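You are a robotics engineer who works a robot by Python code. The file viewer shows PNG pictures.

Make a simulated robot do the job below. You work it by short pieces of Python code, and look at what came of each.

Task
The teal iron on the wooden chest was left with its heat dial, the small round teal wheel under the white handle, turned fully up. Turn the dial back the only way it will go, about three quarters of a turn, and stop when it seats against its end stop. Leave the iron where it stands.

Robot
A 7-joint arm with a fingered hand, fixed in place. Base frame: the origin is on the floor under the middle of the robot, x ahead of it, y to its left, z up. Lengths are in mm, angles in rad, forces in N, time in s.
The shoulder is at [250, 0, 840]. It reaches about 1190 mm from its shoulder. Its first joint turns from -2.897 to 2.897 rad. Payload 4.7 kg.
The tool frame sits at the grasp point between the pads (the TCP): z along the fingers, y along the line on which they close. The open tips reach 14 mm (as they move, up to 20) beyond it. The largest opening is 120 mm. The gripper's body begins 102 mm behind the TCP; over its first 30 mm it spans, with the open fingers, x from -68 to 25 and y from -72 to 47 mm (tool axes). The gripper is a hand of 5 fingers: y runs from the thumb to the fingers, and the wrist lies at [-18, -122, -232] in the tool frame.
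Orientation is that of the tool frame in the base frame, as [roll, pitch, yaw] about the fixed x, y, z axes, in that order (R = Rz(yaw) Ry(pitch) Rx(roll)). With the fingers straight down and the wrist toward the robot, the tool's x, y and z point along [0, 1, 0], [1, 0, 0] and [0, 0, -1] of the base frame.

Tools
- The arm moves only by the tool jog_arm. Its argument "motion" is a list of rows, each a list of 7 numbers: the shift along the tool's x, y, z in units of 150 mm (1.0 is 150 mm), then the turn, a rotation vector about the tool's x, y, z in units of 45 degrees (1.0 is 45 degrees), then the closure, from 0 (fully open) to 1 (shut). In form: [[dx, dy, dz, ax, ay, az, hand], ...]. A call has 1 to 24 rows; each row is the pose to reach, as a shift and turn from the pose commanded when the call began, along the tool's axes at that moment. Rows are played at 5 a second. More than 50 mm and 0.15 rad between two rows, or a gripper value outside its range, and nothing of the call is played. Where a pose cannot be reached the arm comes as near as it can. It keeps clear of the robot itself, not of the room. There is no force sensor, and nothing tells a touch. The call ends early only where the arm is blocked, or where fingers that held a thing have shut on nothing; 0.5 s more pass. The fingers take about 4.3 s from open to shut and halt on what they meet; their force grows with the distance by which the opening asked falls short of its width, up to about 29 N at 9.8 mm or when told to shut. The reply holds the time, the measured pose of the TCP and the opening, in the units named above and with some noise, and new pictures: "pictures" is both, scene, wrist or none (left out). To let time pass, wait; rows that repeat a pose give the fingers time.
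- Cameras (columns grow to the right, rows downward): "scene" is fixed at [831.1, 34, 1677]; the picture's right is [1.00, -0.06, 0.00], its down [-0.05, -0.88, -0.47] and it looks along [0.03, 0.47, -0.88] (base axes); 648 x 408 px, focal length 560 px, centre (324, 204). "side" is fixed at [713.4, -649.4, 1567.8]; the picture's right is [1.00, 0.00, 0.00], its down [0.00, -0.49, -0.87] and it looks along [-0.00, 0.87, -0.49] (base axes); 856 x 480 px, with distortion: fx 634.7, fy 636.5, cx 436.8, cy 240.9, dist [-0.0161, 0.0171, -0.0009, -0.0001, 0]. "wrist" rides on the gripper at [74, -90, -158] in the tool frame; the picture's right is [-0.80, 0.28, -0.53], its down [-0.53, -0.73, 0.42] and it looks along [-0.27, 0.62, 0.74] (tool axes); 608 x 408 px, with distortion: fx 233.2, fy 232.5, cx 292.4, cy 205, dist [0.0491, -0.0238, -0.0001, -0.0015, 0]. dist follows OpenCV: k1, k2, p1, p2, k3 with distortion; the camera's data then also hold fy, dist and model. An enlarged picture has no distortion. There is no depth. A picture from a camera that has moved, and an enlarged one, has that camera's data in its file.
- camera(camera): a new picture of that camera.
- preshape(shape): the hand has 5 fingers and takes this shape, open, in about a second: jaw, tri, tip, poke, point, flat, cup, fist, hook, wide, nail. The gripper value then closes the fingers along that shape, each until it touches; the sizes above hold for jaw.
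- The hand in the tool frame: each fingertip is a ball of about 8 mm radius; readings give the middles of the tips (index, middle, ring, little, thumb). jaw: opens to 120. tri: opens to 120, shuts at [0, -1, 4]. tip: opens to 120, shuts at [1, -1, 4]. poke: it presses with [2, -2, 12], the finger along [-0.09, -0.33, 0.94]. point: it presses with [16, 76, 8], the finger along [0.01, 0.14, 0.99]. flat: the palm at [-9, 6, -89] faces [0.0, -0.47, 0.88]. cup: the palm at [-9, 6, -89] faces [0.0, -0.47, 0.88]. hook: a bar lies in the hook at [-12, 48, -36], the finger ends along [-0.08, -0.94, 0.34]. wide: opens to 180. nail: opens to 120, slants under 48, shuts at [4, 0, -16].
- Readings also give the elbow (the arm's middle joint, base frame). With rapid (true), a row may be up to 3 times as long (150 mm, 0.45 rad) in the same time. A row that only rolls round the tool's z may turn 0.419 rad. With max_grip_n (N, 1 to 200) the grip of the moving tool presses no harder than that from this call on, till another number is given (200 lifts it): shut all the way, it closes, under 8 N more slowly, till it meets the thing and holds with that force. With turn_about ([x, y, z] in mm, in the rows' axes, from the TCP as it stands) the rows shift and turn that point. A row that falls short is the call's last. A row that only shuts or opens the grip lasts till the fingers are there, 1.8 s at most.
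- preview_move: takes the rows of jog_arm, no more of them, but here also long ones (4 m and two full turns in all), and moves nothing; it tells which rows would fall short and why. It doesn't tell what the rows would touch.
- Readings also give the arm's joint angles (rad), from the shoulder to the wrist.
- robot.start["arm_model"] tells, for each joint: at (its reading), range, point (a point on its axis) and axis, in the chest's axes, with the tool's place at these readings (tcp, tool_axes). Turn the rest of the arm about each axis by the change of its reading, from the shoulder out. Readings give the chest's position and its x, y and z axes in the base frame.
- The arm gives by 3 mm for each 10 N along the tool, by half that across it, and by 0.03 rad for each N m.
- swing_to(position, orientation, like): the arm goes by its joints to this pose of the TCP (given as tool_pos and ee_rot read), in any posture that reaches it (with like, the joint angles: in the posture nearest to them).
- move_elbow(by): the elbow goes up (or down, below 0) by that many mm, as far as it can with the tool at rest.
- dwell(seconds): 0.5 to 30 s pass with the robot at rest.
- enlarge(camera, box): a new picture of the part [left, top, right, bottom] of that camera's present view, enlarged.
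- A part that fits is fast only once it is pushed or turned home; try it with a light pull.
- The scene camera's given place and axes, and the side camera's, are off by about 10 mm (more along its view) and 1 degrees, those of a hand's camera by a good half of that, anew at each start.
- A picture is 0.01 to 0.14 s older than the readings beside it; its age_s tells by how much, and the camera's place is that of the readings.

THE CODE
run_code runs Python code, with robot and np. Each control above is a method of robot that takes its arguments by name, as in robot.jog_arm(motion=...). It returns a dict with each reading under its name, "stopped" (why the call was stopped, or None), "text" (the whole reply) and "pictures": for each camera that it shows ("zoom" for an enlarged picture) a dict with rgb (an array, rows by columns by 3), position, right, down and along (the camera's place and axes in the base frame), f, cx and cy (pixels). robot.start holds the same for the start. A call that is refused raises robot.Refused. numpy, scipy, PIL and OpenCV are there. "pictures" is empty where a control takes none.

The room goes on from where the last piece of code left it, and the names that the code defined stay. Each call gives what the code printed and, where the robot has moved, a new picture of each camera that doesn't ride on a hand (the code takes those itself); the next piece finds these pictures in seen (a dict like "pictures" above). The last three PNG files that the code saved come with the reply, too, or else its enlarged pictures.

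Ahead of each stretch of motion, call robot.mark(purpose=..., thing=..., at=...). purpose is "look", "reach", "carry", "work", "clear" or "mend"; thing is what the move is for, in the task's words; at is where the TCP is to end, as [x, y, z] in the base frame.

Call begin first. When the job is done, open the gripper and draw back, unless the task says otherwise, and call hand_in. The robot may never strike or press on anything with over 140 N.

Request:
begin()

```text
The code runs in /workdir/runs/start0.
time_s: 0.0
tool_pos: [498.0, 133.0, 997.2]
ee_rot: [3.141, 0.0, 1.57]
gripper_width: 119.8
shape: jaw
fingertips: [[6.0, 68.9, 4.4], [-13.4, 68.1, 4.5], [-33.4, 69.4, 1.0], [-51.7, 67.3, -22.1], [0.3, -69.6, 2.7]]
joint angles: [-0.742, -0.761, 0.192, 2.276, -0.508, 0.991, 0.927]
elbow: [56.8, -177.7, 1245.8]
chest position: [250.8, 0.1, 840.1]
chest axes: [[1.0, -0.0002, -0.0001], [0.0002, 1.0, 0.0], [0.0001, 0.0, 1.0]]
at 0 s; pictures: scene, side
```

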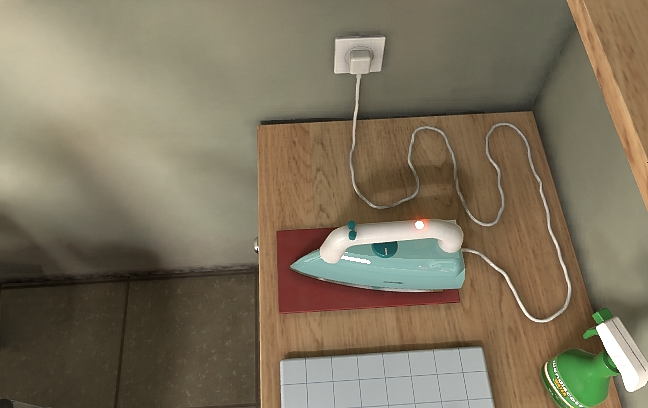

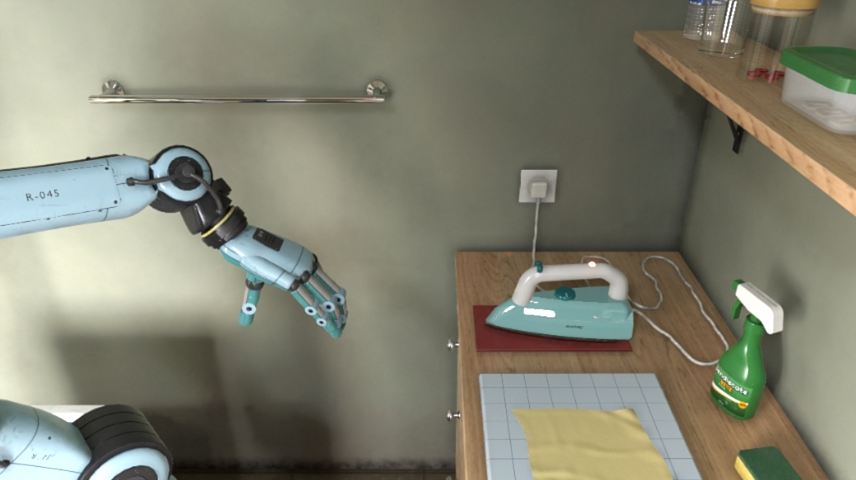

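```python
print(robot.start.keys())
print(robot.start['arm_model'])
for k,v in robot.start['pictures'].items():
    print(k,{a:b for a,b in v.items() if a!='rgb'})
z1=robot.enlarge(camera='scene',box=[280,190,480,316])
z2=robot.enlarge(camera='side',box=[475,245,645,355])
z3=robot.enlarge(camera='scene',box=[335,215,443,283])
for z in (z1,z2,z3):
    print({a:(b if a!='rgb' else b.shape) for a,b in z['pictures']['zoom'].items()})
```

```text
dict_keys(['stopped', 'text', 'time_s', 'tool_pos', 'ee_rot', 'gripper_width', 'shape', 'fingertips', 'joint angles', 'elbow', 'chest position', 'chest axes', 'pictures', 'arm_model'])
{'at': [-0.74176, -0.76131, 0.19111, 2.27608, -0.50737, 0.99187, 0.92712], 'range': [[-2.86234, 2.86234], [-1.46608, 2.05949], [-0.45379, 1.65806], [0.03491, 2.56563], [-2.86234, 2.86234], [-2.00713, 2.00713], [-3.00197, 3.00197]], 'point': [[0.0, 0.0, -159.9], [-0.1, 0.0, 0.1], [-124.1, -113.6, 176.6], [-194.7, -178.3, 404.8], [-89.4, -81.8, 428.3], [125.4, 115.0, 388.7], [167.5, 115.0, 332.8]], 'axis': [[0.0001, 0.0, -1.0], [-0.6756, 0.7372, 0.0], [-0.6756, 0.7372, 0.0], [-0.6756, 0.7372, 0.0], [0.7305, 0.6695, -0.1347], [-0.6387, 0.6002, -0.4815], [0.6018, -0.0001, -0.7986]], 'slides': [False, False, False, False, False, False, False], 'tcp': [247.9, 132.8, 156.4], 'tool_axes': [[0.0002, 1.0, 0.0], [1.0, -0.0002, 0.0], [0.0, 0.0, -1.0]]}
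scene {'position': array([ 831.1,   34. , 1677. ]), 'right': array([ 0.9984, -0.0565,  0.    ]), 'down': array([-0.0498, -0.8804, -0.4716]), 'along': array([ 0.0266,  0.4709, -0.8818]), 'f': 560.5, 'cx': 324.0, 'cy': 204.0, 'age_s': 0.077}
wrist {'position': array([ 407.3,  207.4, 1154.5]), 'right': array([ 0.2787, -0.8036,  0.526 ]), 'down': array([-0.733 , -0.5318, -0.4243]), 'along': array([ 0.6205, -0.2673, -0.7372]), 'f': 233.2, 'cx': 292.4, 'cy': 205.0, 'fy': 232.5, 'dist': array([ 0.0491, -0.0238, -0.0001, -0.0015,  0.    ]), 'model': 'radial', 'age_s': 0.086}
side {'position': array([ 713.4, -649.4, 1567.8]), 'right': array([1.   , 0.002, 0.   ]), 'down': array([ 0.001 , -0.4883, -0.8727]), 'along': array([-0.0017,  0.8727, -0.4883]), 'f': 634.7, 'cx': 436.8, 'cy': 240.9, 'fy': 636.5, 'dist': array([-0.0161,  0.0171, -0.0009, -0.0001,  0.    ]), 'model': 'radial', 'age_s': 0.076}
{'position': array([ 831.1,   34. , 1677. ]), 'right': array([ 0.9984, -0.0565,  0.    ]), 'down': array([-0.0498, -0.8804, -0.4716]), 'along': array([ 0.0266,  0.4709, -0.8818]), 'f': 1814.9, 'cx': 142.7, 'cy': 45.3, 'age_s': 0.077, 'rgb': (408, 648, 3)}
{'position': array([ 713.4, -649.4, 1567.8]), 'right': array([1.   , 0.002, 0.   ]), 'down': array([ 0.001 , -0.4883, -0.8727]), 'along': array([-0.0017,  0.8727, -0.4883]), 'f': 2764.5, 'cx': -109.9, 'cy': -18.1, 'age_s': 0.076, 'rgb': (479, 856, 3)}
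{'position': array([ 831.1,   34. , 1677. ]), 'right': array([ 0.9984, -0.0565,  0.    ]), 'down': array([-0.0498, -0.8804, -0.4716]), 'along': array([ 0.0266,  0.4709, -0.8818]), 'f': 3362.9, 'cx': -66.0, 'cy': -66.0, 'age_s': 0.077, 'rgb': (408, 648, 3)}
at 0 s; pictures: 002_zoom.png, 003_zoom.png, 004_zoom.png
```

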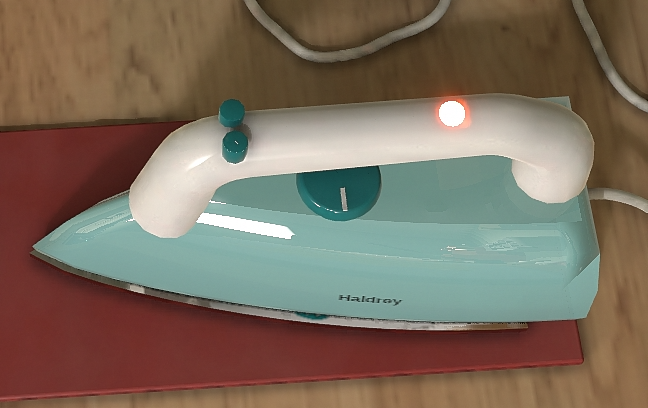

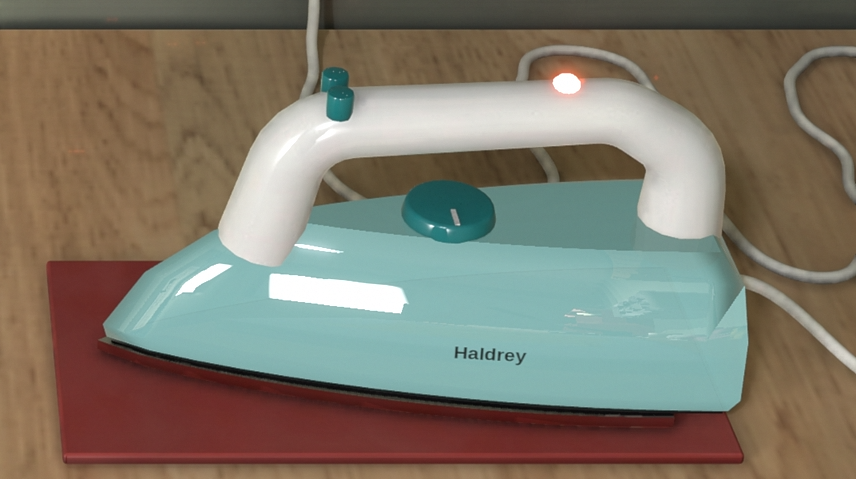

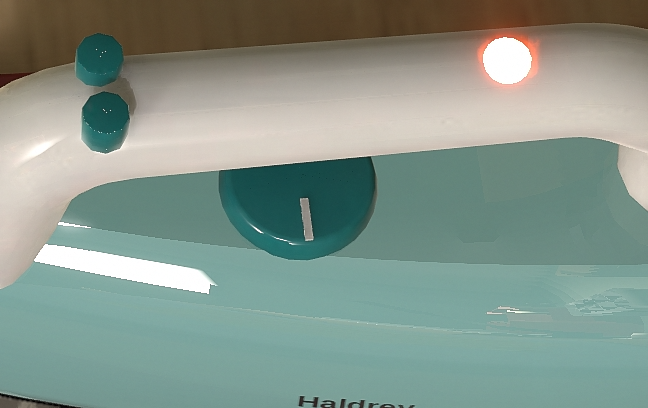

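```python
import cv2
from PIL import Image
from scipy.spatial.transform import Rotation as Rot
def ray(p,u,v):
    if p.get('dist') is not None:
        K=np.array([[p['f'],0,p['cx']],[0,p.get('fy',p['f']),p['cy']],[0,0,1]])
        x,y=cv2.undistortPoints(np.array([[[u,v]]],float),K,np.array(p['dist']))[0,0]
    else:
        x=(u-p['cx'])/p['f']; y=(v-p['cy'])/p['f']
    d=x*p['right']+y*p['down']+p['along']
    return np.array(p['position'],float),d/np.linalg.norm(d)
def tri(*rays):
    A=np.zeros((3,3));b=np.zeros(3)
    for o,d in rays:
        M=np.eye(3)-np.outer(d,d);A+=M;b+=M@o
    X=np.linalg.solve(A,b)
    return X,[float(np.linalg.norm(np.cross(X-o,d))) for o,d in rays]
def proj(p,X):
    X=np.atleast_2d(X)-p['position']
    c=np.stack([X@p['right'],X@p['down'],X@p['along']],1)
    if p.get('dist') is not None:
        K=np.array([[p['f'],0,p['cx']],[0,p.get('fy',p['f']),p['cy']],[0,0,1]])
        return cv2.projectPoints(c,np.zeros(3),np.zeros(3),K,np.array(p['dist']))[0][:,0]
    return np.stack([c[:,0]/c[:,2]*p['f']+p['cx'],c[:,1]/c[:,2]*p['f']+p['cy']],1)
def onz(p,u,v,z):
    o,d=ray(p,u,v);return o+d*(z-o[2])/d[2]
A=z1['pictures']['zoom'];B=z2['pictures']['zoom']
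pts={'lamp':((452,113),(566,82)),'btn near':((235,142),(340,93)),'btn far':((231,108),(335,73)),'mark in':((343,188),(453,209)),'mark out':((345,210),(458,225)),
'tip':((33,248),(104,328)),'mat FR':((583,361),(743,455)),'heel near bottom':((585,318),(728,411)),'heel corner':((599,255),(745,287))}
for k,(a,b) in pts.items():
    X,e=tri(ray(A,*a),ray(B,*b));print(k,X.round(1),np.round(e,1))
S=robot.start['pictures']['scene'];D=robot.start['pictures']['side']
for k,(a,b) in {'mat FL':((279,312),(476,350)),'mat BL':((277,231),(474,306)),'chest BL':((258,125),(456,252)),'chest BR':((533,111),(680,251)),'board BL':((281,360),(480,374)),'board BR':((483,347),(655,374))}.items():
    X,e=tri(ray(S,*a),ray(D,*b));print(k,X.round(1),np.round(e,1))
w=robot.camera(camera='wrist')
Image.fromarray(w['pictures']['wrist']['rgb']).resize((1216,816),Image.LANCZOS).save('w.png')
z4=robot.enlarge(camera='side',box=[530,270,602,310])
Image.fromarray(z4['pictures']['zoom']['rgb']).save('z4.png')
z5=robot.enlarge(camera='side',box=[130,140,470,350])
Image.fromarray(z5['pictures']['zoom']['rgb']).save('z5.png')
```

```text
lamp [998.6 383.9 940. ] [7.8 7.8]
btn near [899.1 374.4 940.9] [7.4 7.4]
btn far [898.9 391.3 940.9] [7.8 7.8]
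mark in [954.1 376.  879. ] [7.7 7.7]
mark out [954.2 365.  878. ] [8. 8.]
tip [802.1 380.7 811.3] [7.5 7.5]
mat FR [1078.5  312.   791.4] [8.3 8.3]
heel near bottom [1078.6  332.2  799.9] [5.8 5.8]
heel corner [1077.   342.6  859.8] [8.5 8.5]
mat FL [780.2 310.5 793.3] [6.6 6.6]
mat BL [781.5 454.2 795.3] [8.5 8.5]
chest BL [748.9 682.4 794.6] [8.8 8.8]
chest BR [1294.8  694.2  786.4] [11.6 11.6]
board BL [782.8 231.4 802.6] [6.9 6.9]
board BR [1099.4  234.9  797.4] [7.4 7.4]
at 0 s; pictures: w.png, z4.png, z5.png
```

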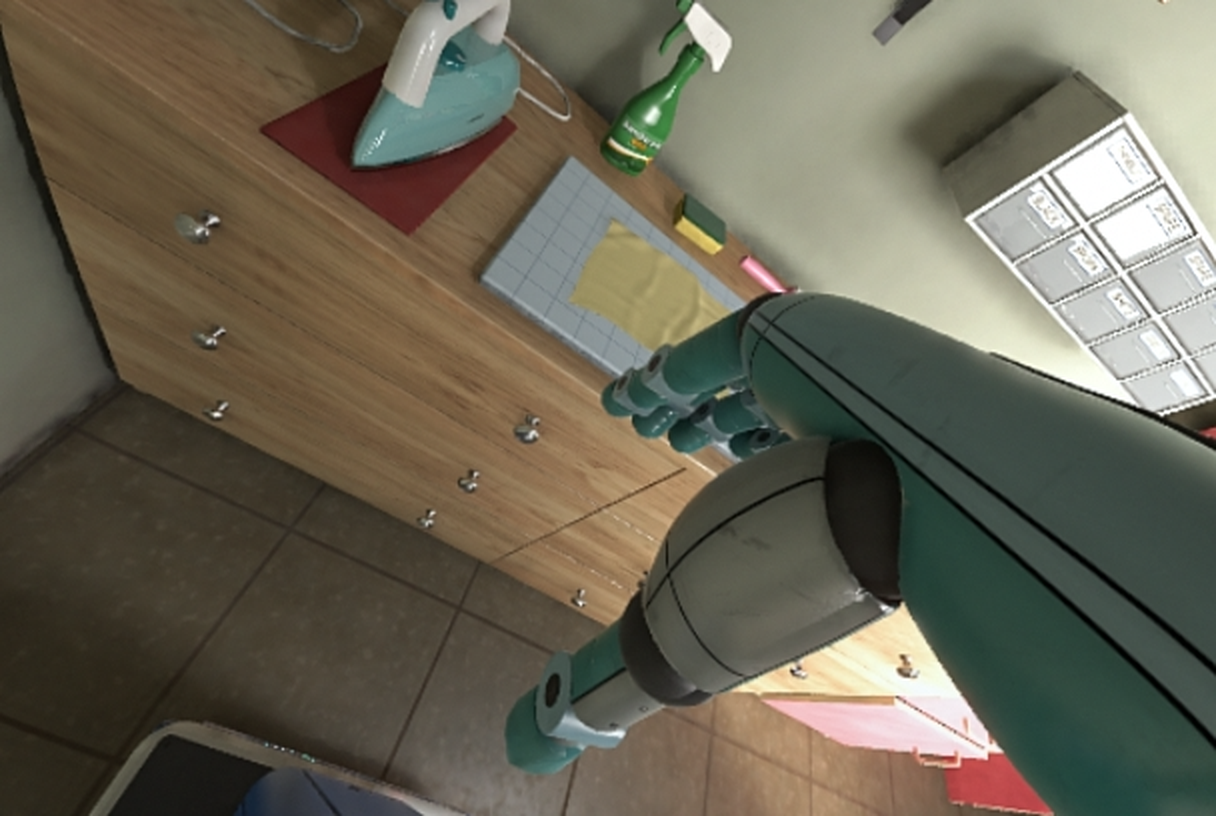

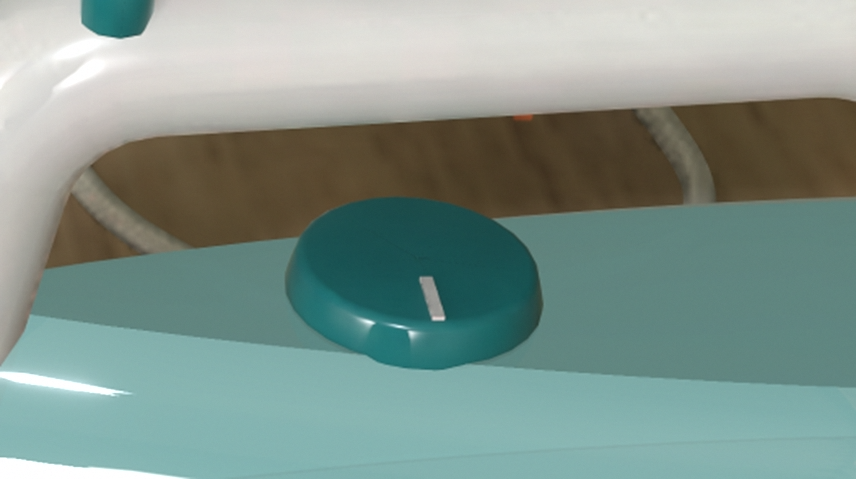

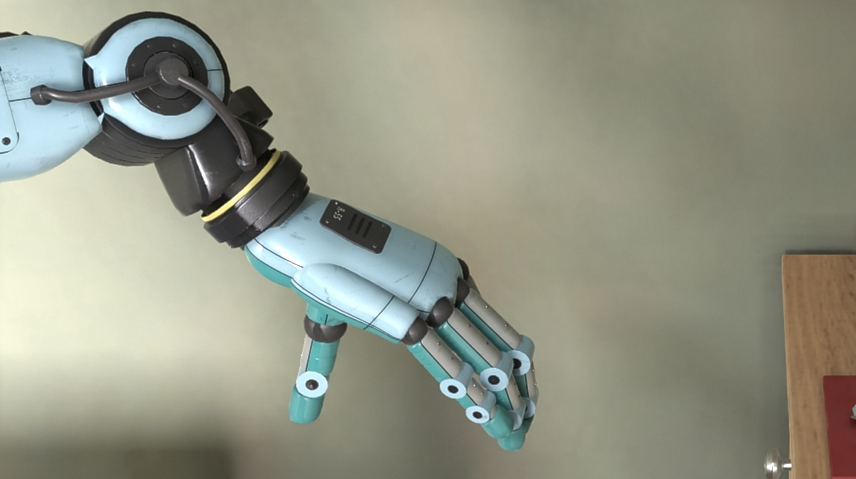

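```python
def zoom(cam,box,name=None):
    p=robot.enlarge(camera=cam,box=[int(round(b)) for b in box])['pictures']['zoom']
    if name: Image.fromarray(p['rgb']).save(name)
    return p
W1=zoom('wrist',[120,0,300,121],'a.png')
W2=zoom('wrist',[280,160,400,240],'b.png')
H1=zoom('side',[225,270,365,348],'c.png')
for p in (W1,W2,H1): print({a:(b if a!='rgb' else b.shape) for a,b in p.items()})
```

```text
{'position': array([ 407.3,  207.4, 1154.5]), 'right': array([ 0.2787, -0.8036,  0.526 ]), 'down': array([-0.733 , -0.5318, -0.4243]), 'along': array([ 0.6205, -0.2673, -0.7372]), 'f': 805.0, 'cx': 580.9, 'cy': 693.4, 'age_s': 0.086, 'rgb': (410, 608, 3)}
{'position': array([ 407.3,  207.4, 1154.5]), 'right': array([ 0.2787, -0.8036,  0.526 ]), 'down': array([-0.733 , -0.5318, -0.4243]), 'along': array([ 0.6205, -0.2673, -0.7372]), 'f': 1189.3, 'cx': 62.9, 'cy': 230.2, 'age_s': 0.086, 'rgb': (410, 608, 3)}
{'position': array([ 713.4, -649.4, 1567.8]), 'right': array([1.   , 0.002, 0.   ]), 'down': array([ 0.001 , -0.4883, -0.8727]), 'along': array([-0.0017,  0.8727, -0.4883]), 'f': 3869.6, 'cx': 1294.0, 'cy': -175.5, 'age_s': 0.076, 'rgb': (479, 856, 3)}
at 0 s; pictures: a.png, b.png, c.png
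```

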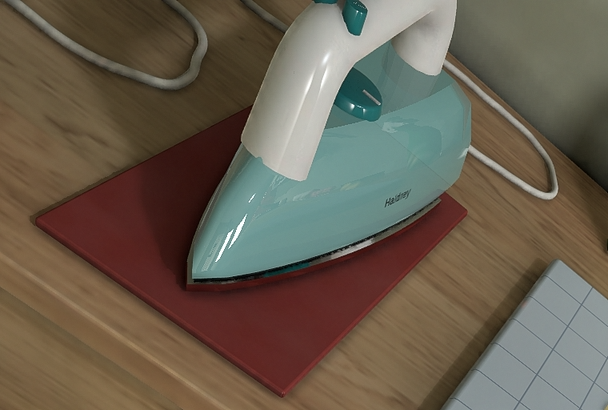

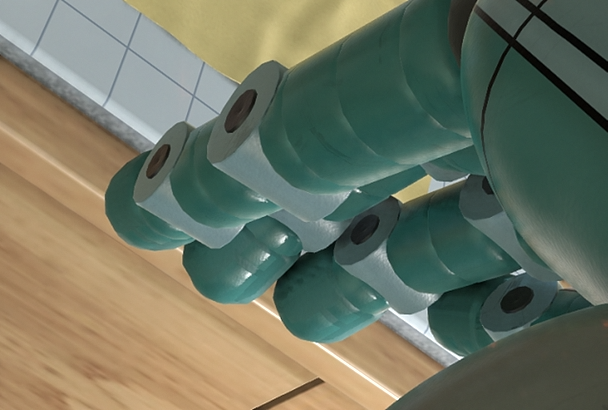

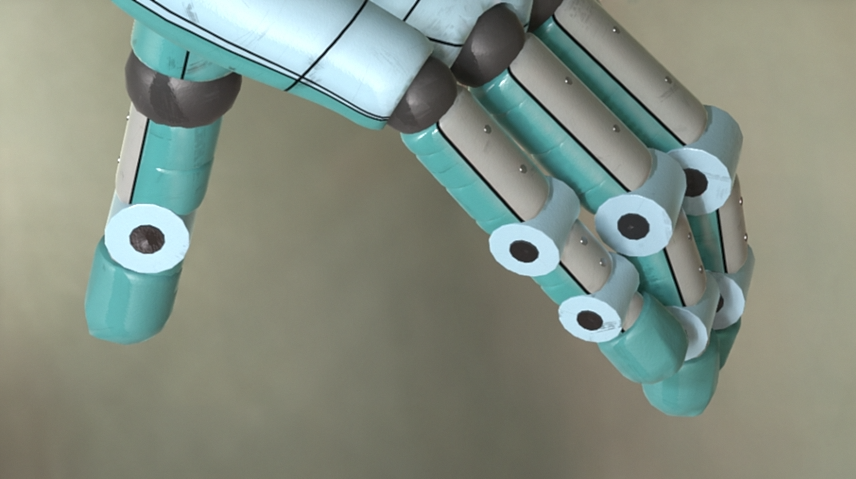

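```python
S1=zoom('scene',[250,215,500,372],'a.png')
D1=zoom('side',[455,280,665,398],'b.png')
W3=zoom('wrist',[225,310,345,390],'c.png')
```

```text
at 0 s; pictures: a.png, b.png, c.png
```

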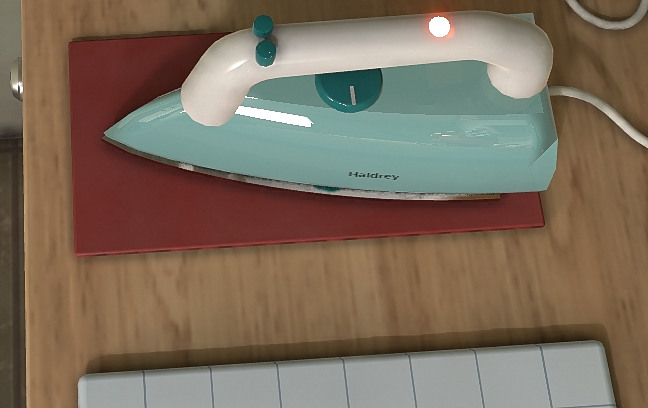

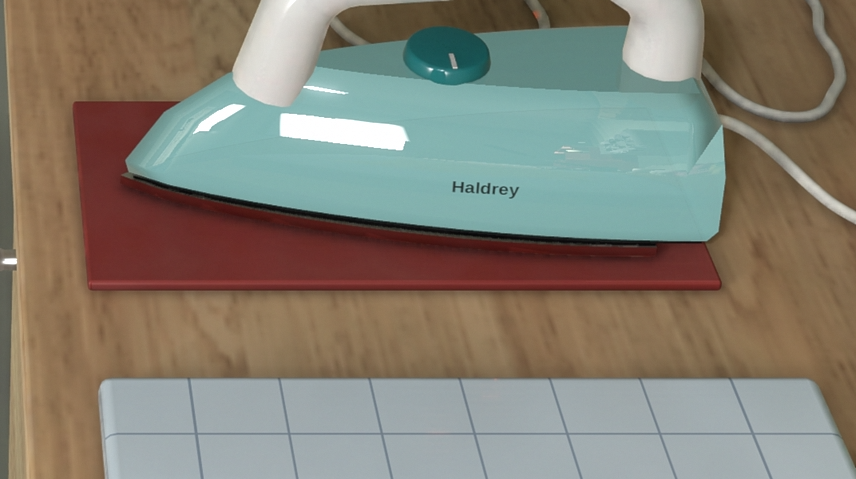

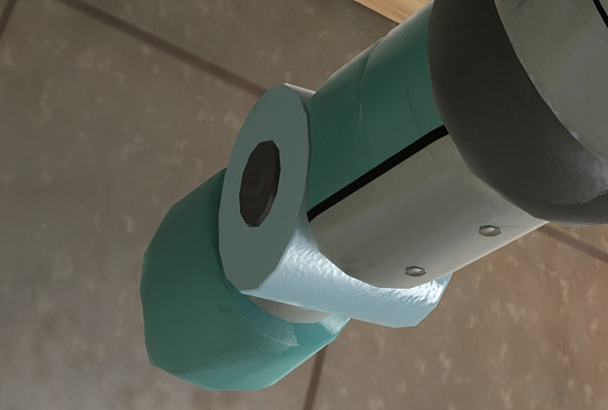

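```python
from scipy.optimize import least_squares
Z3=z3['pictures']['zoom'];Z4=z4['pictures']['zoom'];W0=w['pictures']['wrist']
def Rof(r): return Rot.from_euler('xyz',r['ee_rot']).as_matrix()
R0=Rof(robot.start);P0=np.array(robot.start['tool_pos'])
def corr(p,c,Rt=None):
    q=dict(p);t=np.array(c[:3]);rv=np.array(c[3:6])
    if Rt is not None: t=Rt@t;rv=Rt@rv
    M=Rot.from_rotvec(rv).as_matrix()
    q['position']=p['position']+t
    for k in('right','down','along'): q[k]=M@p[k]
    return q
# obs: name -> list of (cam, picture, uv, sigma in px, Rtool)
OBS={
'matFL':[('s',S1,(76,252),1.5),('d',D1,(88,282),2),('w',W1,(282,392),1.5)],
'matBL':[('s',S1,(69,41),1.5),('d',D1,(74,102),2),('w',W1,(35,219),1.5)],
'matFR':[('s',S1,(543,224),1.5),('d',D1,(720,282),2),('w',W1,(467,211),1.5)],
'markin':[('s',Z3,(304.5,198),1.5),('d',Z4,(426,277),2),('w',W1,(364,90),1)],
'markout':[('s',Z3,(309,240),1.5),('d',Z4,(438.5,320),2),('w',W1,(380,105),1)],
'btnN':[('s',Z3,(105,111),3),('d',B,(340,93),2),('w',W1,(358,4),3)],
'btnF':[('s',Z3,(99,52),3),('d',B,(335,73),2)],
'lamp':[('s',Z3,(507,60),3),('d',B,(566,83),2)],
'sole':[('s',S1,(101,138),2),('d',D1,(121,175),2),('w',W1,(187,284),2)],
'soleR':[('s',S1,(500,194),2),('d',D1,(657,246),3),('w',W1,(441,199),2)],
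'txt':[('s',S1,(374,175.5),1.5),('d',D1,(485.5,188.5),2),('w',W1,(398,199),2)],
'chestBL':[('s',S,(258,125),1),('d',D,(456,252),1)],
'sock':[('s',S,(335,39),1),('d',D,(521,170),1)],
'sock2':[('s',S,(385,37),1),('d',D,(557,170),1)],
}
ft=np.array(robot.start['fingertips']);FT=P0+ft@R0.T
KN=[('d',H1,(128,305),6,FT[4],None),('d',H1,(650,348),6,FT[3],None),('d',H1,(680,382),6,FT[2],None),
('w',W2,(152,205),8,FT[0],R0),('w',W2,(228,260),8,FT[1],R0),('w',W2,(318,300),8,FT[2],R0),('w',W3,(225,305),12,FT[4],R0)]
OBS={k:[o+((R0 if o[0]=='w' else None),) for o in v] for k,v in OBS.items()}
def BA():
    names=list(OBS)
    X0=np.array([tri(*[ray(o[1],*o[2]) for o in OBS[n]])[0] for n in names])
    def res(x):
        C={'s':x[:6],'d':x[6:12],'w':x[12:18]};X=dict(zip(names,x[18:].reshape(-1,3)));r=[]
        for k,(st,sr) in {'s':(9,.012),'d':(9,.012),'w':(4,.007)}.items():
            r+=list(C[k][:3]/st)+list(C[k][3:]/sr)
        for n in names:
            for c,p,uv,s,Rt in OBS[n]:
                r+=list((proj(corr(p,C[c],Rt),X[n])[0]-uv)/s)
        for c,p,uv,s,Xk,Rt in KN:
            r+=list((proj(corr(p,C[c],Rt),Xk)[0]-uv)/s)
        r+=[(X['matFL'][2]-X['matBL'][2])/.5,(X['matFL'][2]-X['matFR'][2])/.5,(X['markin'][2]-X['markout'][2])/.5]
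        return np.array(r)
    s=least_squares(res,np.r_[np.zeros(18),X0.ravel()],x_scale=np.r_[[1,1,1,.001,.001,.001]*3,np.ones(X0.size)])
    x=s.x;cov=np.linalg.inv(s.jac.T@s.jac);sd=np.sqrt(np.diag(cov))
    C={'s':x[:6],'d':x[6:12],'w':x[12:18]};X=dict(zip(names,x[18:].reshape(-1,3)))
    print('cost',s.cost,len(s.fun)-len(x),'max',np.abs(s.fun).max().round(2))
    for k in C: print(k,C[k][:3].round(1),np.degrees(C[k][3:]).round(2))
    for i,n in enumerate(names): print(n,X[n].round(1),sd[18+3*i:21+3*i].round(1))
    for c,p,uv,s_,Xk,Rt in KN: print(c,uv,proj(corr(p,C[c],Rt),Xk)[0].round(0))
    return C,X
C,X=BA()
```

```text
cost 8.224078931514656 49 max 1.86
s [7.9 2.6 0.9] [ 0.24 -0.46 -0.66]
d [ 0.7  7.2 -5.7] [ 0.08 -0.   -0.15]
w [4.7 7.5 3.8] [-0.29  0.07  0.05]
matFL [791.6 321.2 786.2] [2.8 2.7 3.5]
matBL [791.9 469.1 786.2] [3.2 3.8 3.5]
matFR [1090.5  320.6  786.2] [4.9 3.6 3.5]
markin [966.3 386.7 871.7] [3.9 3.2 3. ]
markout [966.1 374.7 871.5] [3.8 3.2 2.9]
btnN [910.7 385.8 933.5] [3.5 3.1 2.7]
btnF [910.7 402.1 933.7] [3.5 3.4 3.1]
lamp [1011.   393.4  933.7] [4.1 3.6 3.2]
sole [811.2 394.4 794.3] [3.1 3.3 3.5]
soleR [1064.2  338.6  794. ] [4.7 3.7 4. ]
txt [980.9 347.5 820.5] [4.  3.3 3.4]
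chestBL [761.6 705.7 779.4] [4.2 8.6 7.9]
sock [909.  715.1 991.7] [4.7 8.6 6.3]
sock2 [992.1 714.3 992. ] [5.4 8.8 6.5]
d (128, 305) [132. 304.]
d (650, 348) [649. 350.]
d (680, 382) [677. 382.]
w (152, 205) [154. 206.]
w (228, 260) [230. 261.]
w (318, 300) [318. 302.]
w (225, 305) [215. 291.]
at 0 s; pictures: none, as the robot has not moved
```

```python
cs=lambda p:corr(p,C['s']);cd=lambda p:corr(p,C['d'])
def ony(p,u,v,y):
    o,d=ray(p,u,v);return o+d*(y-o[1])/d[1]
zt=871.6
def circ(P):
    P=np.array(P)[:,:2];Am=np.c_[2*P,np.ones(len(P))];s=np.linalg.lstsq(Am,(P**2).sum(1),rcond=None)[0]
    return s[:2],np.sqrt(s[2]+s[:2]@s[:2])
print('top',circ([onz(cd(Z4),*uv,zt) for uv in [(400,197),(340,207),(300,240),(470,208),(520,238),(532,270),(440,325),(360,316),(310,285),(500,312)]]))
for zb in (860,862,864,866):
    print(zb,circ([onz(cd(Z4),*uv,zb) for uv in [(286,283),(300,315),(340,343),(430,369),(500,354),(535,328),(543,302)]]),circ([onz(cs(Z3),*uv,zb) for uv in [(219,180),(228,217),(262,251),(300,260),(345,246),(370,215),(377,185)]]))
yc=393.7
# handle silhouettes -> tangent planes
def tang(p,uvs):
    o,d1=ray(p,*uvs[0]);_,d2=ray(p,*uvs[1]);n=np.cross(d1,d2);n/=np.linalg.norm(n);return o,n
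T=[tang(cd(B),[(380,86),(520,81)]),tang(cd(B),[(590,144),(360,158)]),tang(cs(A),[(270,108),(420,98)]),tang(cs(A),[(480,155),(250,177)])]
for xx in (920,945,966,990,1020):
    f=lambda v:[abs((np.array([xx,v[0],v[1]])-o)@n)-v[2] for o,n in T]
    s=least_squares(f,[393,918,14]);print(xx,s.x.round(1),s.fun.round(1))
for uv in [(312,223),(400,234),(500,243),(640,251),(725,251),(320,206),(400,195),(500,186),(640,180)]: print('top edge',uv,onz(cd(B),*uv,863).round(1))
for uv in [(219,232),(265,265),(296,250),(315,200),(340,162),(640,215),(643,170),(615,146),(722,220)]: print('post',uv,ony(cd(B),*uv,yc).round(1))
for uv in [(60,225),(230,246),(400,258),(640,265)]: print('top edge scene',uv,onz(cs(Z3),*uv,863).round(1))
print(tri(ray(cs(A),293,238),ray(cd(B),407,312)),tri(ray(cs(A),599,255),ray(cd(B),745,287)))
```

```text
top (array([965.3714829 , 391.81129397]), np.float64(19.263833057534832))
860 (array([967.72355785, 398.93759235]), np.float64(20.874512674359483)) (array([966.6383511, 395.0995864]), np.float64(20.901011568966716))
862 (array([967.00114552, 395.97176076]), np.float64(20.815049153282875)) (array([966.32629049, 394.22297796]), np.float64(20.84990508358949))
864 (array([966.27873318, 393.00592917]), np.float64(20.7555856321584)) (array([966.01422988, 393.34636952]), np.float64(20.798798598223886))
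866 (array([965.55632084, 390.04009759]), np.float64(20.696122111070025)) (array([965.70216928, 392.46976108]), np.float64(20.747692112836326))
920 [394.2 912.8  15.7] [ 0.  0. -0. -0.]
945 [394.1 914.3  15.4] [ 0.1  0.  -0.1 -0. ]
966 [394.1 915.5  15.1] [ 0.1  0.1 -0.1 -0.1]
990 [394.  916.9  14.7] [ 0.1  0.1 -0.1 -0.1]
1020 [393.9 918.7  14.3] [ 0.1  0.1 -0.1 -0.1]
top edge (312, 223) [904.3 388.9 863. ]
top edge (400, 234) [942.4 380.2 863. ]
top edge (500, 243) [985.7 373.1 863. ]
top edge (640, 251) [1046.4  366.9  863. ]
top edge (725, 251) [1084.   366.8  863. ]
top edge (320, 206) [909.8 402.6 863. ]
top edge (400, 195) [947.5 411.6 863. ]
top edge (500, 186) [994.6 419.  863. ]
top edge (640, 180) [1059.9  423.9  863. ]
post (219, 232) [863.6 393.7 854.9]
post (265, 265) [885.5 393.7 836.8]
post (296, 250) [899.1 393.7 845. ]
post (315, 200) [905.6 393.7 872.2]
post (340, 162) [915.3 393.7 892.5]
post (640, 215) [1052.6  393.7  864. ]
post (643, 170) [1050.8  393.7  888.2]
post (615, 146) [1036.7  393.7  900.8]
post (722, 220) [1090.   393.7  861.3]
top edge scene (60, 225) [902.5 386.9 863. ]
top edge scene (230, 246) [946.5 378.  863. ]
top edge scene (400, 258) [990.6 371.7 863. ]
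top edge scene (640, 265) [1053.2  365.7  863. ]
(array([948.13088951, 383.41479933, 818.15500954]), [2.0144937592811925, 2.014493759281189]) (array([1089.25085196,  350.23692964,  855.38572779]), [0.18557196292368056, 0.18557196292377956])
at 0 s; pictures: none, as the robot has not moved
```

```python
robot.mark(purpose='reach',thing='heat dial of the iron',at=[900,300,900])
r=robot.preshape(shape='point')
print(r['text'])
H2=zoom('side',[215,235,385,345],'a.png')
W4=robot.camera(camera='wrist')['pictures']['wrist']
Image.fromarray(W4['rgb']).resize((1216,816),Image.LANCZOS).save('b.png')
W5=zoom('wrist',[270,130,450,251],'c.png')
```

```text
time_s: 1.6
tool_pos: [497.9, 133.1, 997.3]
ee_rot: [3.141, 0.0, 1.57]
gripper_width: 0.0
shape: point
fingertips: [[16.5, 76.4, 0.6], [-11.5, -10.3, -62.4], [-29.5, -11.9, -71.0], [-45.0, -11.4, -72.6], [21.1, 37.8, -31.8]]
joint angles: [-0.744, -0.761, 0.19, 2.276, -0.508, 0.993, 0.929]
elbow: [55.7, -179.2, 1243.7]
chest position: [250.8, 0.2, 840.1]
chest axes: [[1.0, 0.0, -0.0001], [0.0, 1.0, 0.0], [0.0001, 0.0, 1.0]]
at 2 s; pictures: scene, side, a.png, b.png, c.png
```

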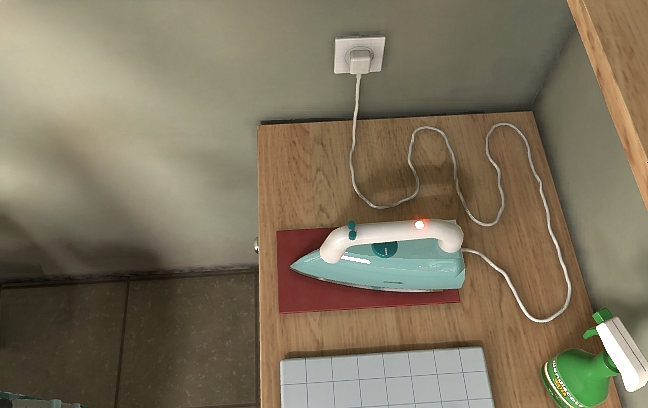

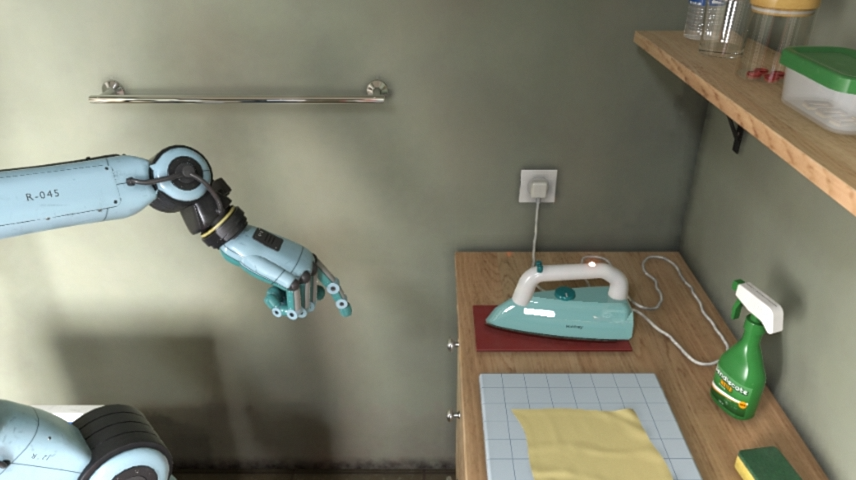

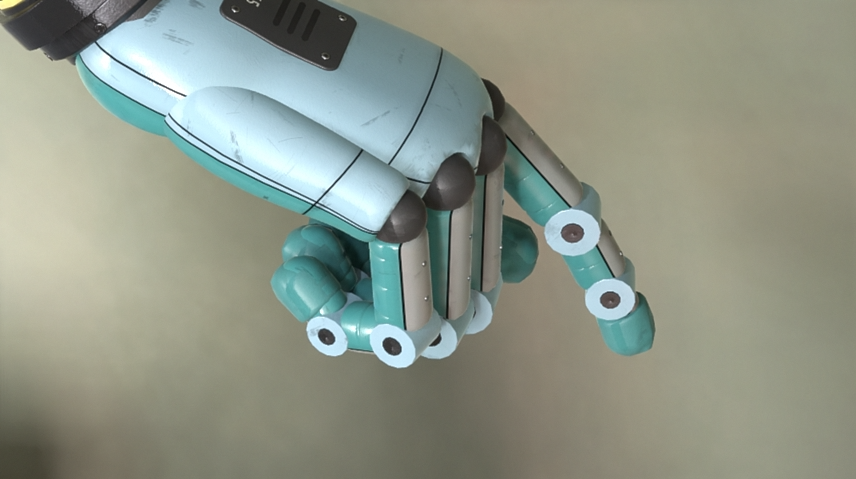

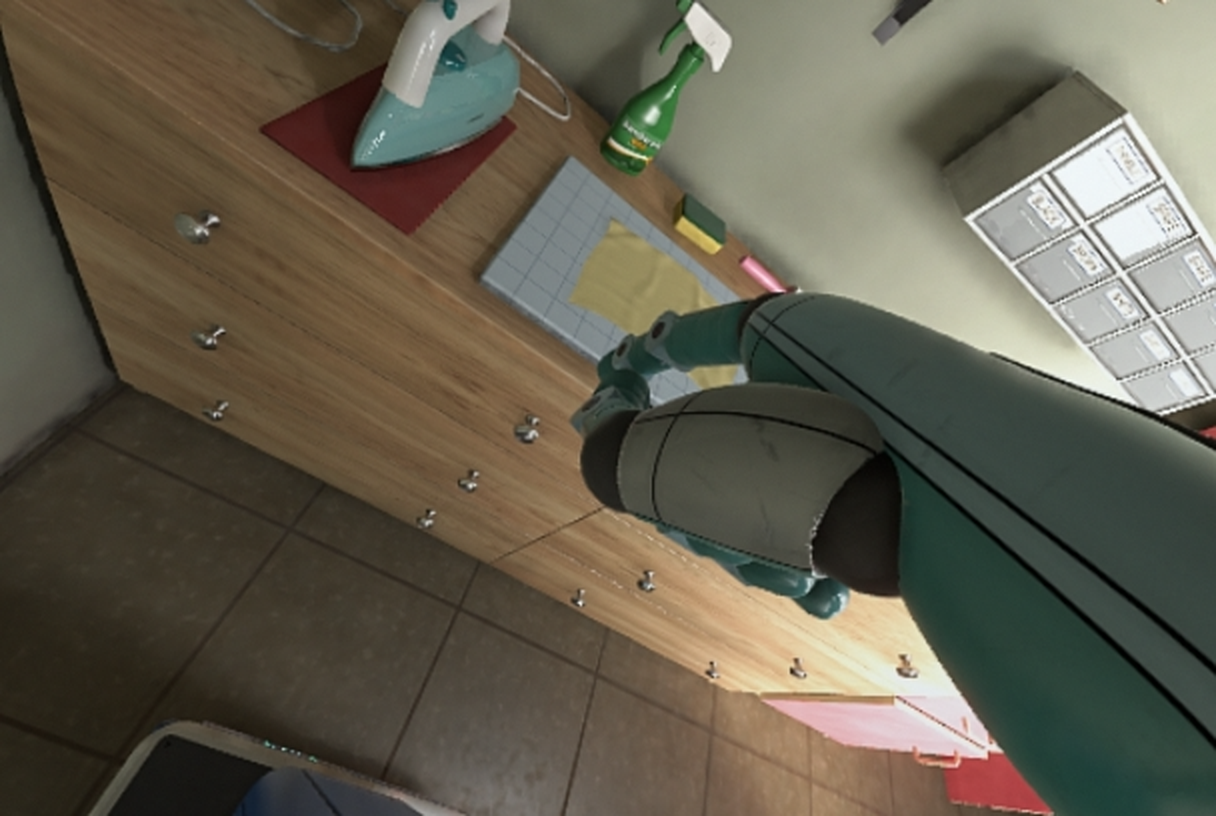

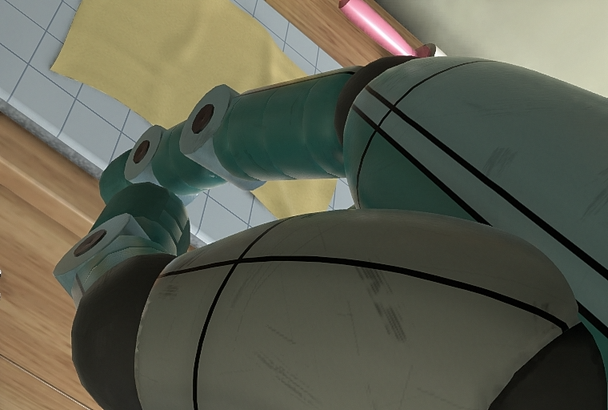

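```python
R1=Rof(r);P1=np.array(r['tool_pos'])
cw=lambda p,Rt:corr(p,C['w'],Rt)
def toolx(p,uv,x,Rt=R1,Pt=P1):
    o,d=ray(p,*uv);o=Rt.T@(o-Pt);d=Rt.T@d;return (o+d*(x-o[0])/d[0]).round(1)
print('iPIP',toolx(cd(H2),(572,233),6),toolx(cw(W5,R1),(203,119),25))
print('iDIP',toolx(cd(H2),(610,299),7.5),toolx(cw(W5,R1),(141,152),25))
print('itip',toolx(cd(H2),(628,328),16.5))
print('iMCP',toolx(cd(H2),(478,103),14))
print('mMCP',toolx(cd(H2),(478,145),-9),'mPIP',toolx(cd(H2),(466,313),-19))
print('rMCP',toolx(cd(H2),(447,182),-31),'rPIP',toolx(cd(H2),(432,338),-41))
print('lMCP',toolx(cd(H2),(400,217),-53),'lPIP',toolx(cd(H2),(392,346),-60),'lDIP',toolx(cd(H2),(326,337),-57))
print('thIP',toolx(cw(W5,R1),(90,243),32),'thMCP',toolx(cw(W5,R1),(150,335),18))
print(proj(cw(W5,R1),P1+np.array(r['fingertips'])@R1.T))
```

```text
iPIP [  6.   63.9 -48.8] [ 25.   58.1 -50.3]
iDIP [  7.5  74.5 -20.8] [ 25.   69.4 -22. ]
itip [16.5 78.2 -2.2]
iMCP [ 14.   35.3 -95.1]
mMCP [ -9.   39.  -92.9] mPIP [-19.   31.  -33.6]
rMCP [-31.   33.  -92.7] rPIP [-41.   24.4 -39.2]
lMCP [-53.   22.5 -93.8] lPIP [-60.   16.4 -49.7] lDIP [-57.  -5. -51.]
thIP [ 32.   27.4 -28.4] thMCP [ 18.    5.6 -40.3]
[[123.90398768 193.48181627]
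 [338.4908507  449.29681503]
 [452.67592299 494.4970304 ]
 [521.04532923 530.06240629]
 [148.16895615 229.29875758]]
at 2 s; pictures: none, as the robot has not moved
```

```python
bo=np.array([onz(cd(B),*uv,797) for uv in [(108,338),(200,364),(300,381),(400,394),(500,403),(600,409),(680,411)]]);print(bo.round(1))
TIP=np.array([16.3,76.2,0.3])
def seg(a,b,ra,rb,n=6): return [(*(np.array(a)*(1-t)+np.array(b)*t),ra*(1-t)+rb*t) for t in np.linspace(0,1,n)]
def cyl(c,r,h):
    return [(c[0]+s*h,c[1]+r*np.cos(a),c[2]+r*np.sin(a),0) for s in(-1,1) for a in np.linspace(0,2*np.pi,12,endpoint=False)]
HM={'index':seg(TIP,(16,72,-21.5),8.3,8.5)+seg((16,72,-21.5),(15.5,61,-49.5),8.5,9.5)+seg((15.5,61,-49.5),(14,35,-94),9.5,11)+cyl((16,72,-21.5),8,9.2)+cyl((15.5,61,-49.5),9,10),
'thumb':seg((21,38,-32),(22,15,-37),10,13)+seg((22,15,-37),(15,-15,-60),13,15)+seg((15,-15,-60),(5,-42,-110),18,20),
'mid':seg((-9,39,-93),(-10,31,-33),11,12)+seg((-10,31,-33),(-11,0,-40),12,11),
'ring':seg((-31,33,-93),(-31,24,-39),11,12)+seg((-31,24,-39),(-30,-3,-48),12,11),
'little':seg((-55,22,-94),(-51,16,-50),12,12)+seg((-51,16,-50),(-48,-5,-51),12,11)+seg((-53,22,-94),(-50,-50,-135),16,19),
'wrist':seg((-18,-70,-160),(-18,-122,-232),40,60)}
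HM={k:np.array(v) for k,v in HM.items()}
DC=np.array([966.,393.2,871.6])
def ironpts():
    P=[]
    for x in np.arange(812,1092,3.):
        wb=np.interp(x,bo[:,0],394-bo[:,1]);wt=np.interp(x,[890,904,942,986,1046,1090],[0,6,15,22,28,29])
        H=np.interp(x,[812,835,865,890],[803,835,857,863])
        prof=np.array([(wb,790),(wb,802),(wb*.93,797+(H-797)*.55),(wb*.78,797+(H-797)*.88),(wt,H),(0,H)])
        for a,b in zip(prof[:-1],prof[1:]):
            for t in np.linspace(0,1,10):
                q=a*(1-t)+b*t;P+=[(x,394-q[0],q[1]),(x,394+q[0],q[1])]
    return np.array(P)
from scipy.spatial import cKDTree
BT=cKDTree(ironpts())
HD=np.array(seg((882,394,850),(893,394,895),19,18,20)+seg((893,394,895),(915,394,912.5),18,16,15)+seg((915,394,912.5),(1040,394,919.5),15.8,14.3,80)+seg((1040,394,919.5),(1070,394,895),16,19,20)+seg((1070,394,895),(1071,394,860),20,20,20)+seg((911,386,930),(911,402,930),7,7,3))
def clear(tip,R):
    out={}
    for k,v in HM.items():
        P=tip+(v[:,:3]-TIP)@R.T
        out[k]=np.array([(np.linalg.norm(P[:,None]-HD[None,:,:3],axis=2)-HD[None,:,3]-v[:,3:4]).min(),(BT.query(P)[0]-v[:,3]).min(),(P[:,2]-v[:,3]-797).min()])
    return out
def Rhand(yaw,inc,roll):
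    # finger axis (tip to PIP) horizontal heading yaw from +y toward +x, inclined inc; roll 0 = index on top, + = toward palm up
    B0=np.array([[0,0,1.],[1,0,0],[0,1,0]]).T
    B0=Rot.from_euler('z',15,degrees=True).as_matrix()@B0
    return (Rot.from_euler('z',-yaw,degrees=True)*Rot.from_euler('x',-inc,degrees=True)*Rot.from_euler('y',roll,degrees=True)).as_matrix()@B0
def circclear(R,rad=13):
    o={}
    for a in np.radians(np.arange(0,360,20)):
        c=clear(DC+[rad*np.cos(a),rad*np.sin(a),8.3],R)
        for k in c:o[k]=np.minimum(o.get(k,c[k]),c[k])
    return o
for roll in (-45,-30,-15,0,30,90):
  for yaw in (0,15,30):
    for inc in (12,18):
        o=circclear(Rhand(yaw,inc,roll))
        print(roll,yaw,inc,{k:v.round(0).astype(int).tolist() for k,v in o.items()})
```

```text
[[ 815.5  392.1  797. ]
 [ 856.   372.3  797. ]
 [ 899.9  359.7  797. ]
 [ 943.5  350.1  797. ]
 [ 987.1  343.6  797. ]
 [1030.7  339.3  797. ]
 [1066.   337.8  797. ]]
-45 0 12 {'index': [4, 9, 75], 'thumb': [27, 0, 24], 'mid': [49, -11, 22], 'ring': [68, -6, 10], 'little': [84, 7, -8], 'wrist': [142, 116, -34]}
-45 0 18 {'index': [2, 9, 75], 'thumb': [24, 5, 40], 'mid': [49, -6, 29], 'ring': [69, 0, 18], 'little': [85, 14, 7], 'wrist': [145, 122, -3]}
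-45 15 12 {'index': [4, 9, 75], 'thumb': [9, -7, 24], 'mid': [35, -11, 22], 'ring': [54, -5, 10], 'little': [72, 11, -8], 'wrist': [120, 107, -34]}
-45 15 18 {'index': [1, 9, 75], 'thumb': [10, 0, 40], 'mid': [36, -8, 29], 'ring': [55, 1, 18], 'little': [73, 18, 7], 'wrist': [123, 114, -3]}
-45 30 12 {'index': [3, 9, 75], 'thumb': [-9, -12, 24], 'mid': [18, -11, 22], 'ring': [38, -7, 10], 'little': [56, 10, -8], 'wrist': [99, 89, -34]}
-45 30 18 {'index': [0, 9, 75], 'thumb': [-8, -6, 40], 'mid': [18, -11, 29], 'ring': [37, -2, 18], 'little': [55, 17, 7], 'wrist': [101, 95, -3]}
-30 0 12 {'index': [5, 9, 75], 'thumb': [20, 7, 40], 'mid': [39, -9, 30], 'ring': [55, -4, 15], 'little': [72, 10, -1], 'wrist': [135, 118, -13]}
-30 0 18 {'index': [3, 9, 75], 'thumb': [18, 12, 55], 'mid': [40, -5, 37], 'ring': [57, 2, 24], 'little': [74, 17, 10], 'wrist': [137, 124, 17]}
-30 15 12 {'index': [5, 9, 75], 'thumb': [2, 2, 40], 'mid': [21, -10, 30], 'ring': [39, -7, 15], 'little': [55, 9, -1], 'wrist': [113, 105, -13]}
-30 15 18 {'index': [2, 9, 75], 'thumb': [2, 8, 55], 'mid': [23, -9, 37], 'ring': [40, -1, 24], 'little': [56, 16, 10], 'wrist': [116, 111, 17]}
-30 30 12 {'index': [4, 9, 75], 'thumb': [-16, -4, 40], 'mid': [2, -11, 30], 'ring': [21, -11, 15], 'little': [38, 3, -1], 'wrist': [92, 82, -13]}
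-30 30 18 {'index': [2, 9, 75], 'thumb': [-16, 3, 55], 'mid': [2, -11, 37], 'ring': [21, -7, 24], 'little': [37, 10, 10], 'wrist': [95, 89, 17]}
-15 0 12 {'index': [6, 9, 75], 'thumb': [15, 16, 59], 'mid': [29, -8, 42], 'ring': [42, -2, 26], 'little': [58, 12, 9], 'wrist': [130, 120, 15]}
-15 0 18 {'index': [4, 9, 75], 'thumb': [11, 20, 71], 'mid': [30, -3, 49], 'ring': [45, 4, 33], 'little': [60, 19, 18], 'wrist': [131, 126, 44]}
-15 15 12 {'index': [6, 9, 75], 'thumb': [-3, 13, 59], 'mid': [10, -11, 42], 'ring': [24, -8, 26], 'little': [39, 7, 9], 'wrist': [108, 104, 15]}
-15 15 18 {'index': [4, 9, 75], 'thumb': [-4, 18, 71], 'mid': [12, -7, 49], 'ring': [26, -2, 33], 'little': [40, 14, 18], 'wrist': [111, 109, 44]}
-15 30 12 {'index': [6, 9, 75], 'thumb': [-21, 8, 59], 'mid': [-12, -11, 42], 'ring': [4, -11, 26], 'little': [21, -3, 9], 'wrist': [89, 80, 15]}
-15 30 18 {'index': [4, 9, 75], 'thumb': [-22, 13, 71], 'mid': [-9, -10, 49], 'ring': [5, -11, 33], 'little': [20, 3, 18], 'wrist': [92, 86, 44]}
0 0 12 {'index': [8, 9, 75], 'thumb': [9, 23, 80], 'mid': [21, -3, 54], 'ring': [31, 1, 35], 'little': [45, 15, 18], 'wrist': [127, 123, 47]}
0 0 18 {'index': [5, 9, 75], 'thumb': [5, 26, 89], 'mid': [22, 2, 59], 'ring': [33, 6, 42], 'little': [47, 21, 27], 'wrist': [126, 126, 70]}
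0 15 12 {'index': [7, 9, 75], 'thumb': [-7, 21, 80], 'mid': [2, -6, 54], 'ring': [12, -8, 35], 'little': [24, 5, 18], 'wrist': [107, 104, 47]}
0 15 18 {'index': [4, 9, 75], 'thumb': [-9, 24, 89], 'mid': [3, -1, 59], 'ring': [14, -3, 42], 'little': [26, 10, 27], 'wrist': [107, 109, 70]}
0 30 12 {'index': [6, 9, 75], 'thumb': [-24, 20, 80], 'mid': [-18, -10, 54], 'ring': [-9, -11, 35], 'little': [4, -9, 18], 'wrist': [89, 82, 47]}
0 30 18 {'index': [3, 9, 75], 'thumb': [-26, 24, 89], 'mid': [-17, -5, 59], 'ring': [-7, -11, 42], 'little': [5, -4, 27], 'wrist': [91, 89, 70]}
30 0 12 {'index': [6, 9, 74], 'thumb': [0, 34, 99], 'mid': [10, 15, 75], 'ring': [16, 9, 61], 'little': [28, 20, 44], 'wrist': [122, 132, 103]}
30 0 18 {'index': [4, 9, 75], 'thumb': [-4, 37, 103], 'mid': [8, 19, 79], 'ring': [16, 14, 67], 'little': [30, 23, 56], 'wrist': [119, 136, 122]}
30 15 12 {'index': [6, 8, 74], 'thumb': [-8, 34, 99], 'mid': [-7, 11, 75], 'ring': [-4, 2, 61], 'little': [6, 3, 44], 'wrist': [105, 117, 103]}
30 15 18 {'index': [3, 9, 75], 'thumb': [-11, 37, 103], 'mid': [-9, 15, 79], 'ring': [-4, 8, 67], 'little': [9, 8, 56], 'wrist': [104, 122, 122]}
30 30 12 {'index': [5, 9, 74], 'thumb': [-20, 33, 99], 'mid': [-26, 9, 75], 'ring': [-24, -3, 61], 'little': [-14, -8, 44], 'wrist': [90, 101, 103]}
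30 30 18 {'index': [2, 9, 75], 'thumb': [-22, 37, 103], 'mid': [-27, 13, 79], 'ring': [-24, 2, 67], 'little': [-11, -1, 56], 'wrist': [90, 108, 122]}
90 0 12 {'index': [10, 9, 75], 'thumb': [-3, 43, 109], 'mid': [-2, 49, 104], 'ring': [4, 58, 110], 'little': [17, 70, 116], 'wrist': [126, 163, 181]}
90 0 18 {'index': [7, 9, 75], 'thumb': [-6, 47, 113], 'mid': [-5, 52, 114], 'ring': [-1, 60, 120], 'little': [13, 73, 126], 'wrist': [123, 169, 197]}
90 15 12 {'index': [9, 9, 75], 'thumb': [-3, 43, 109], 'mid': [-9, 48, 104], 'ring': [-11, 55, 110], 'little': [5, 65, 116], 'wrist': [113, 159, 181]}
90 15 18 {'index': [6, 9, 75], 'thumb': [-6, 47, 113], 'mid': [-10, 52, 114], 'ring': [-13, 59, 120], 'little': [3, 69, 126], 'wrist': [111, 165, 197]}
90 30 12 {'index': [8, 9, 75], 'thumb': [-5, 43, 109], 'mid': [-16, 47, 104], 'ring': [-17, 53, 110], 'little': [0, 62, 116], 'wrist': [103, 150, 181]}
90 30 18 {'index': [4, 9, 75], 'thumb': [-8, 47, 113], 'mid': [-14, 51, 114], 'ring': [-15, 58, 120], 'little': [0, 67, 126], 'wrist': [102, 158, 197]}
at 2 s; pictures: none, as the robot has not moved
```

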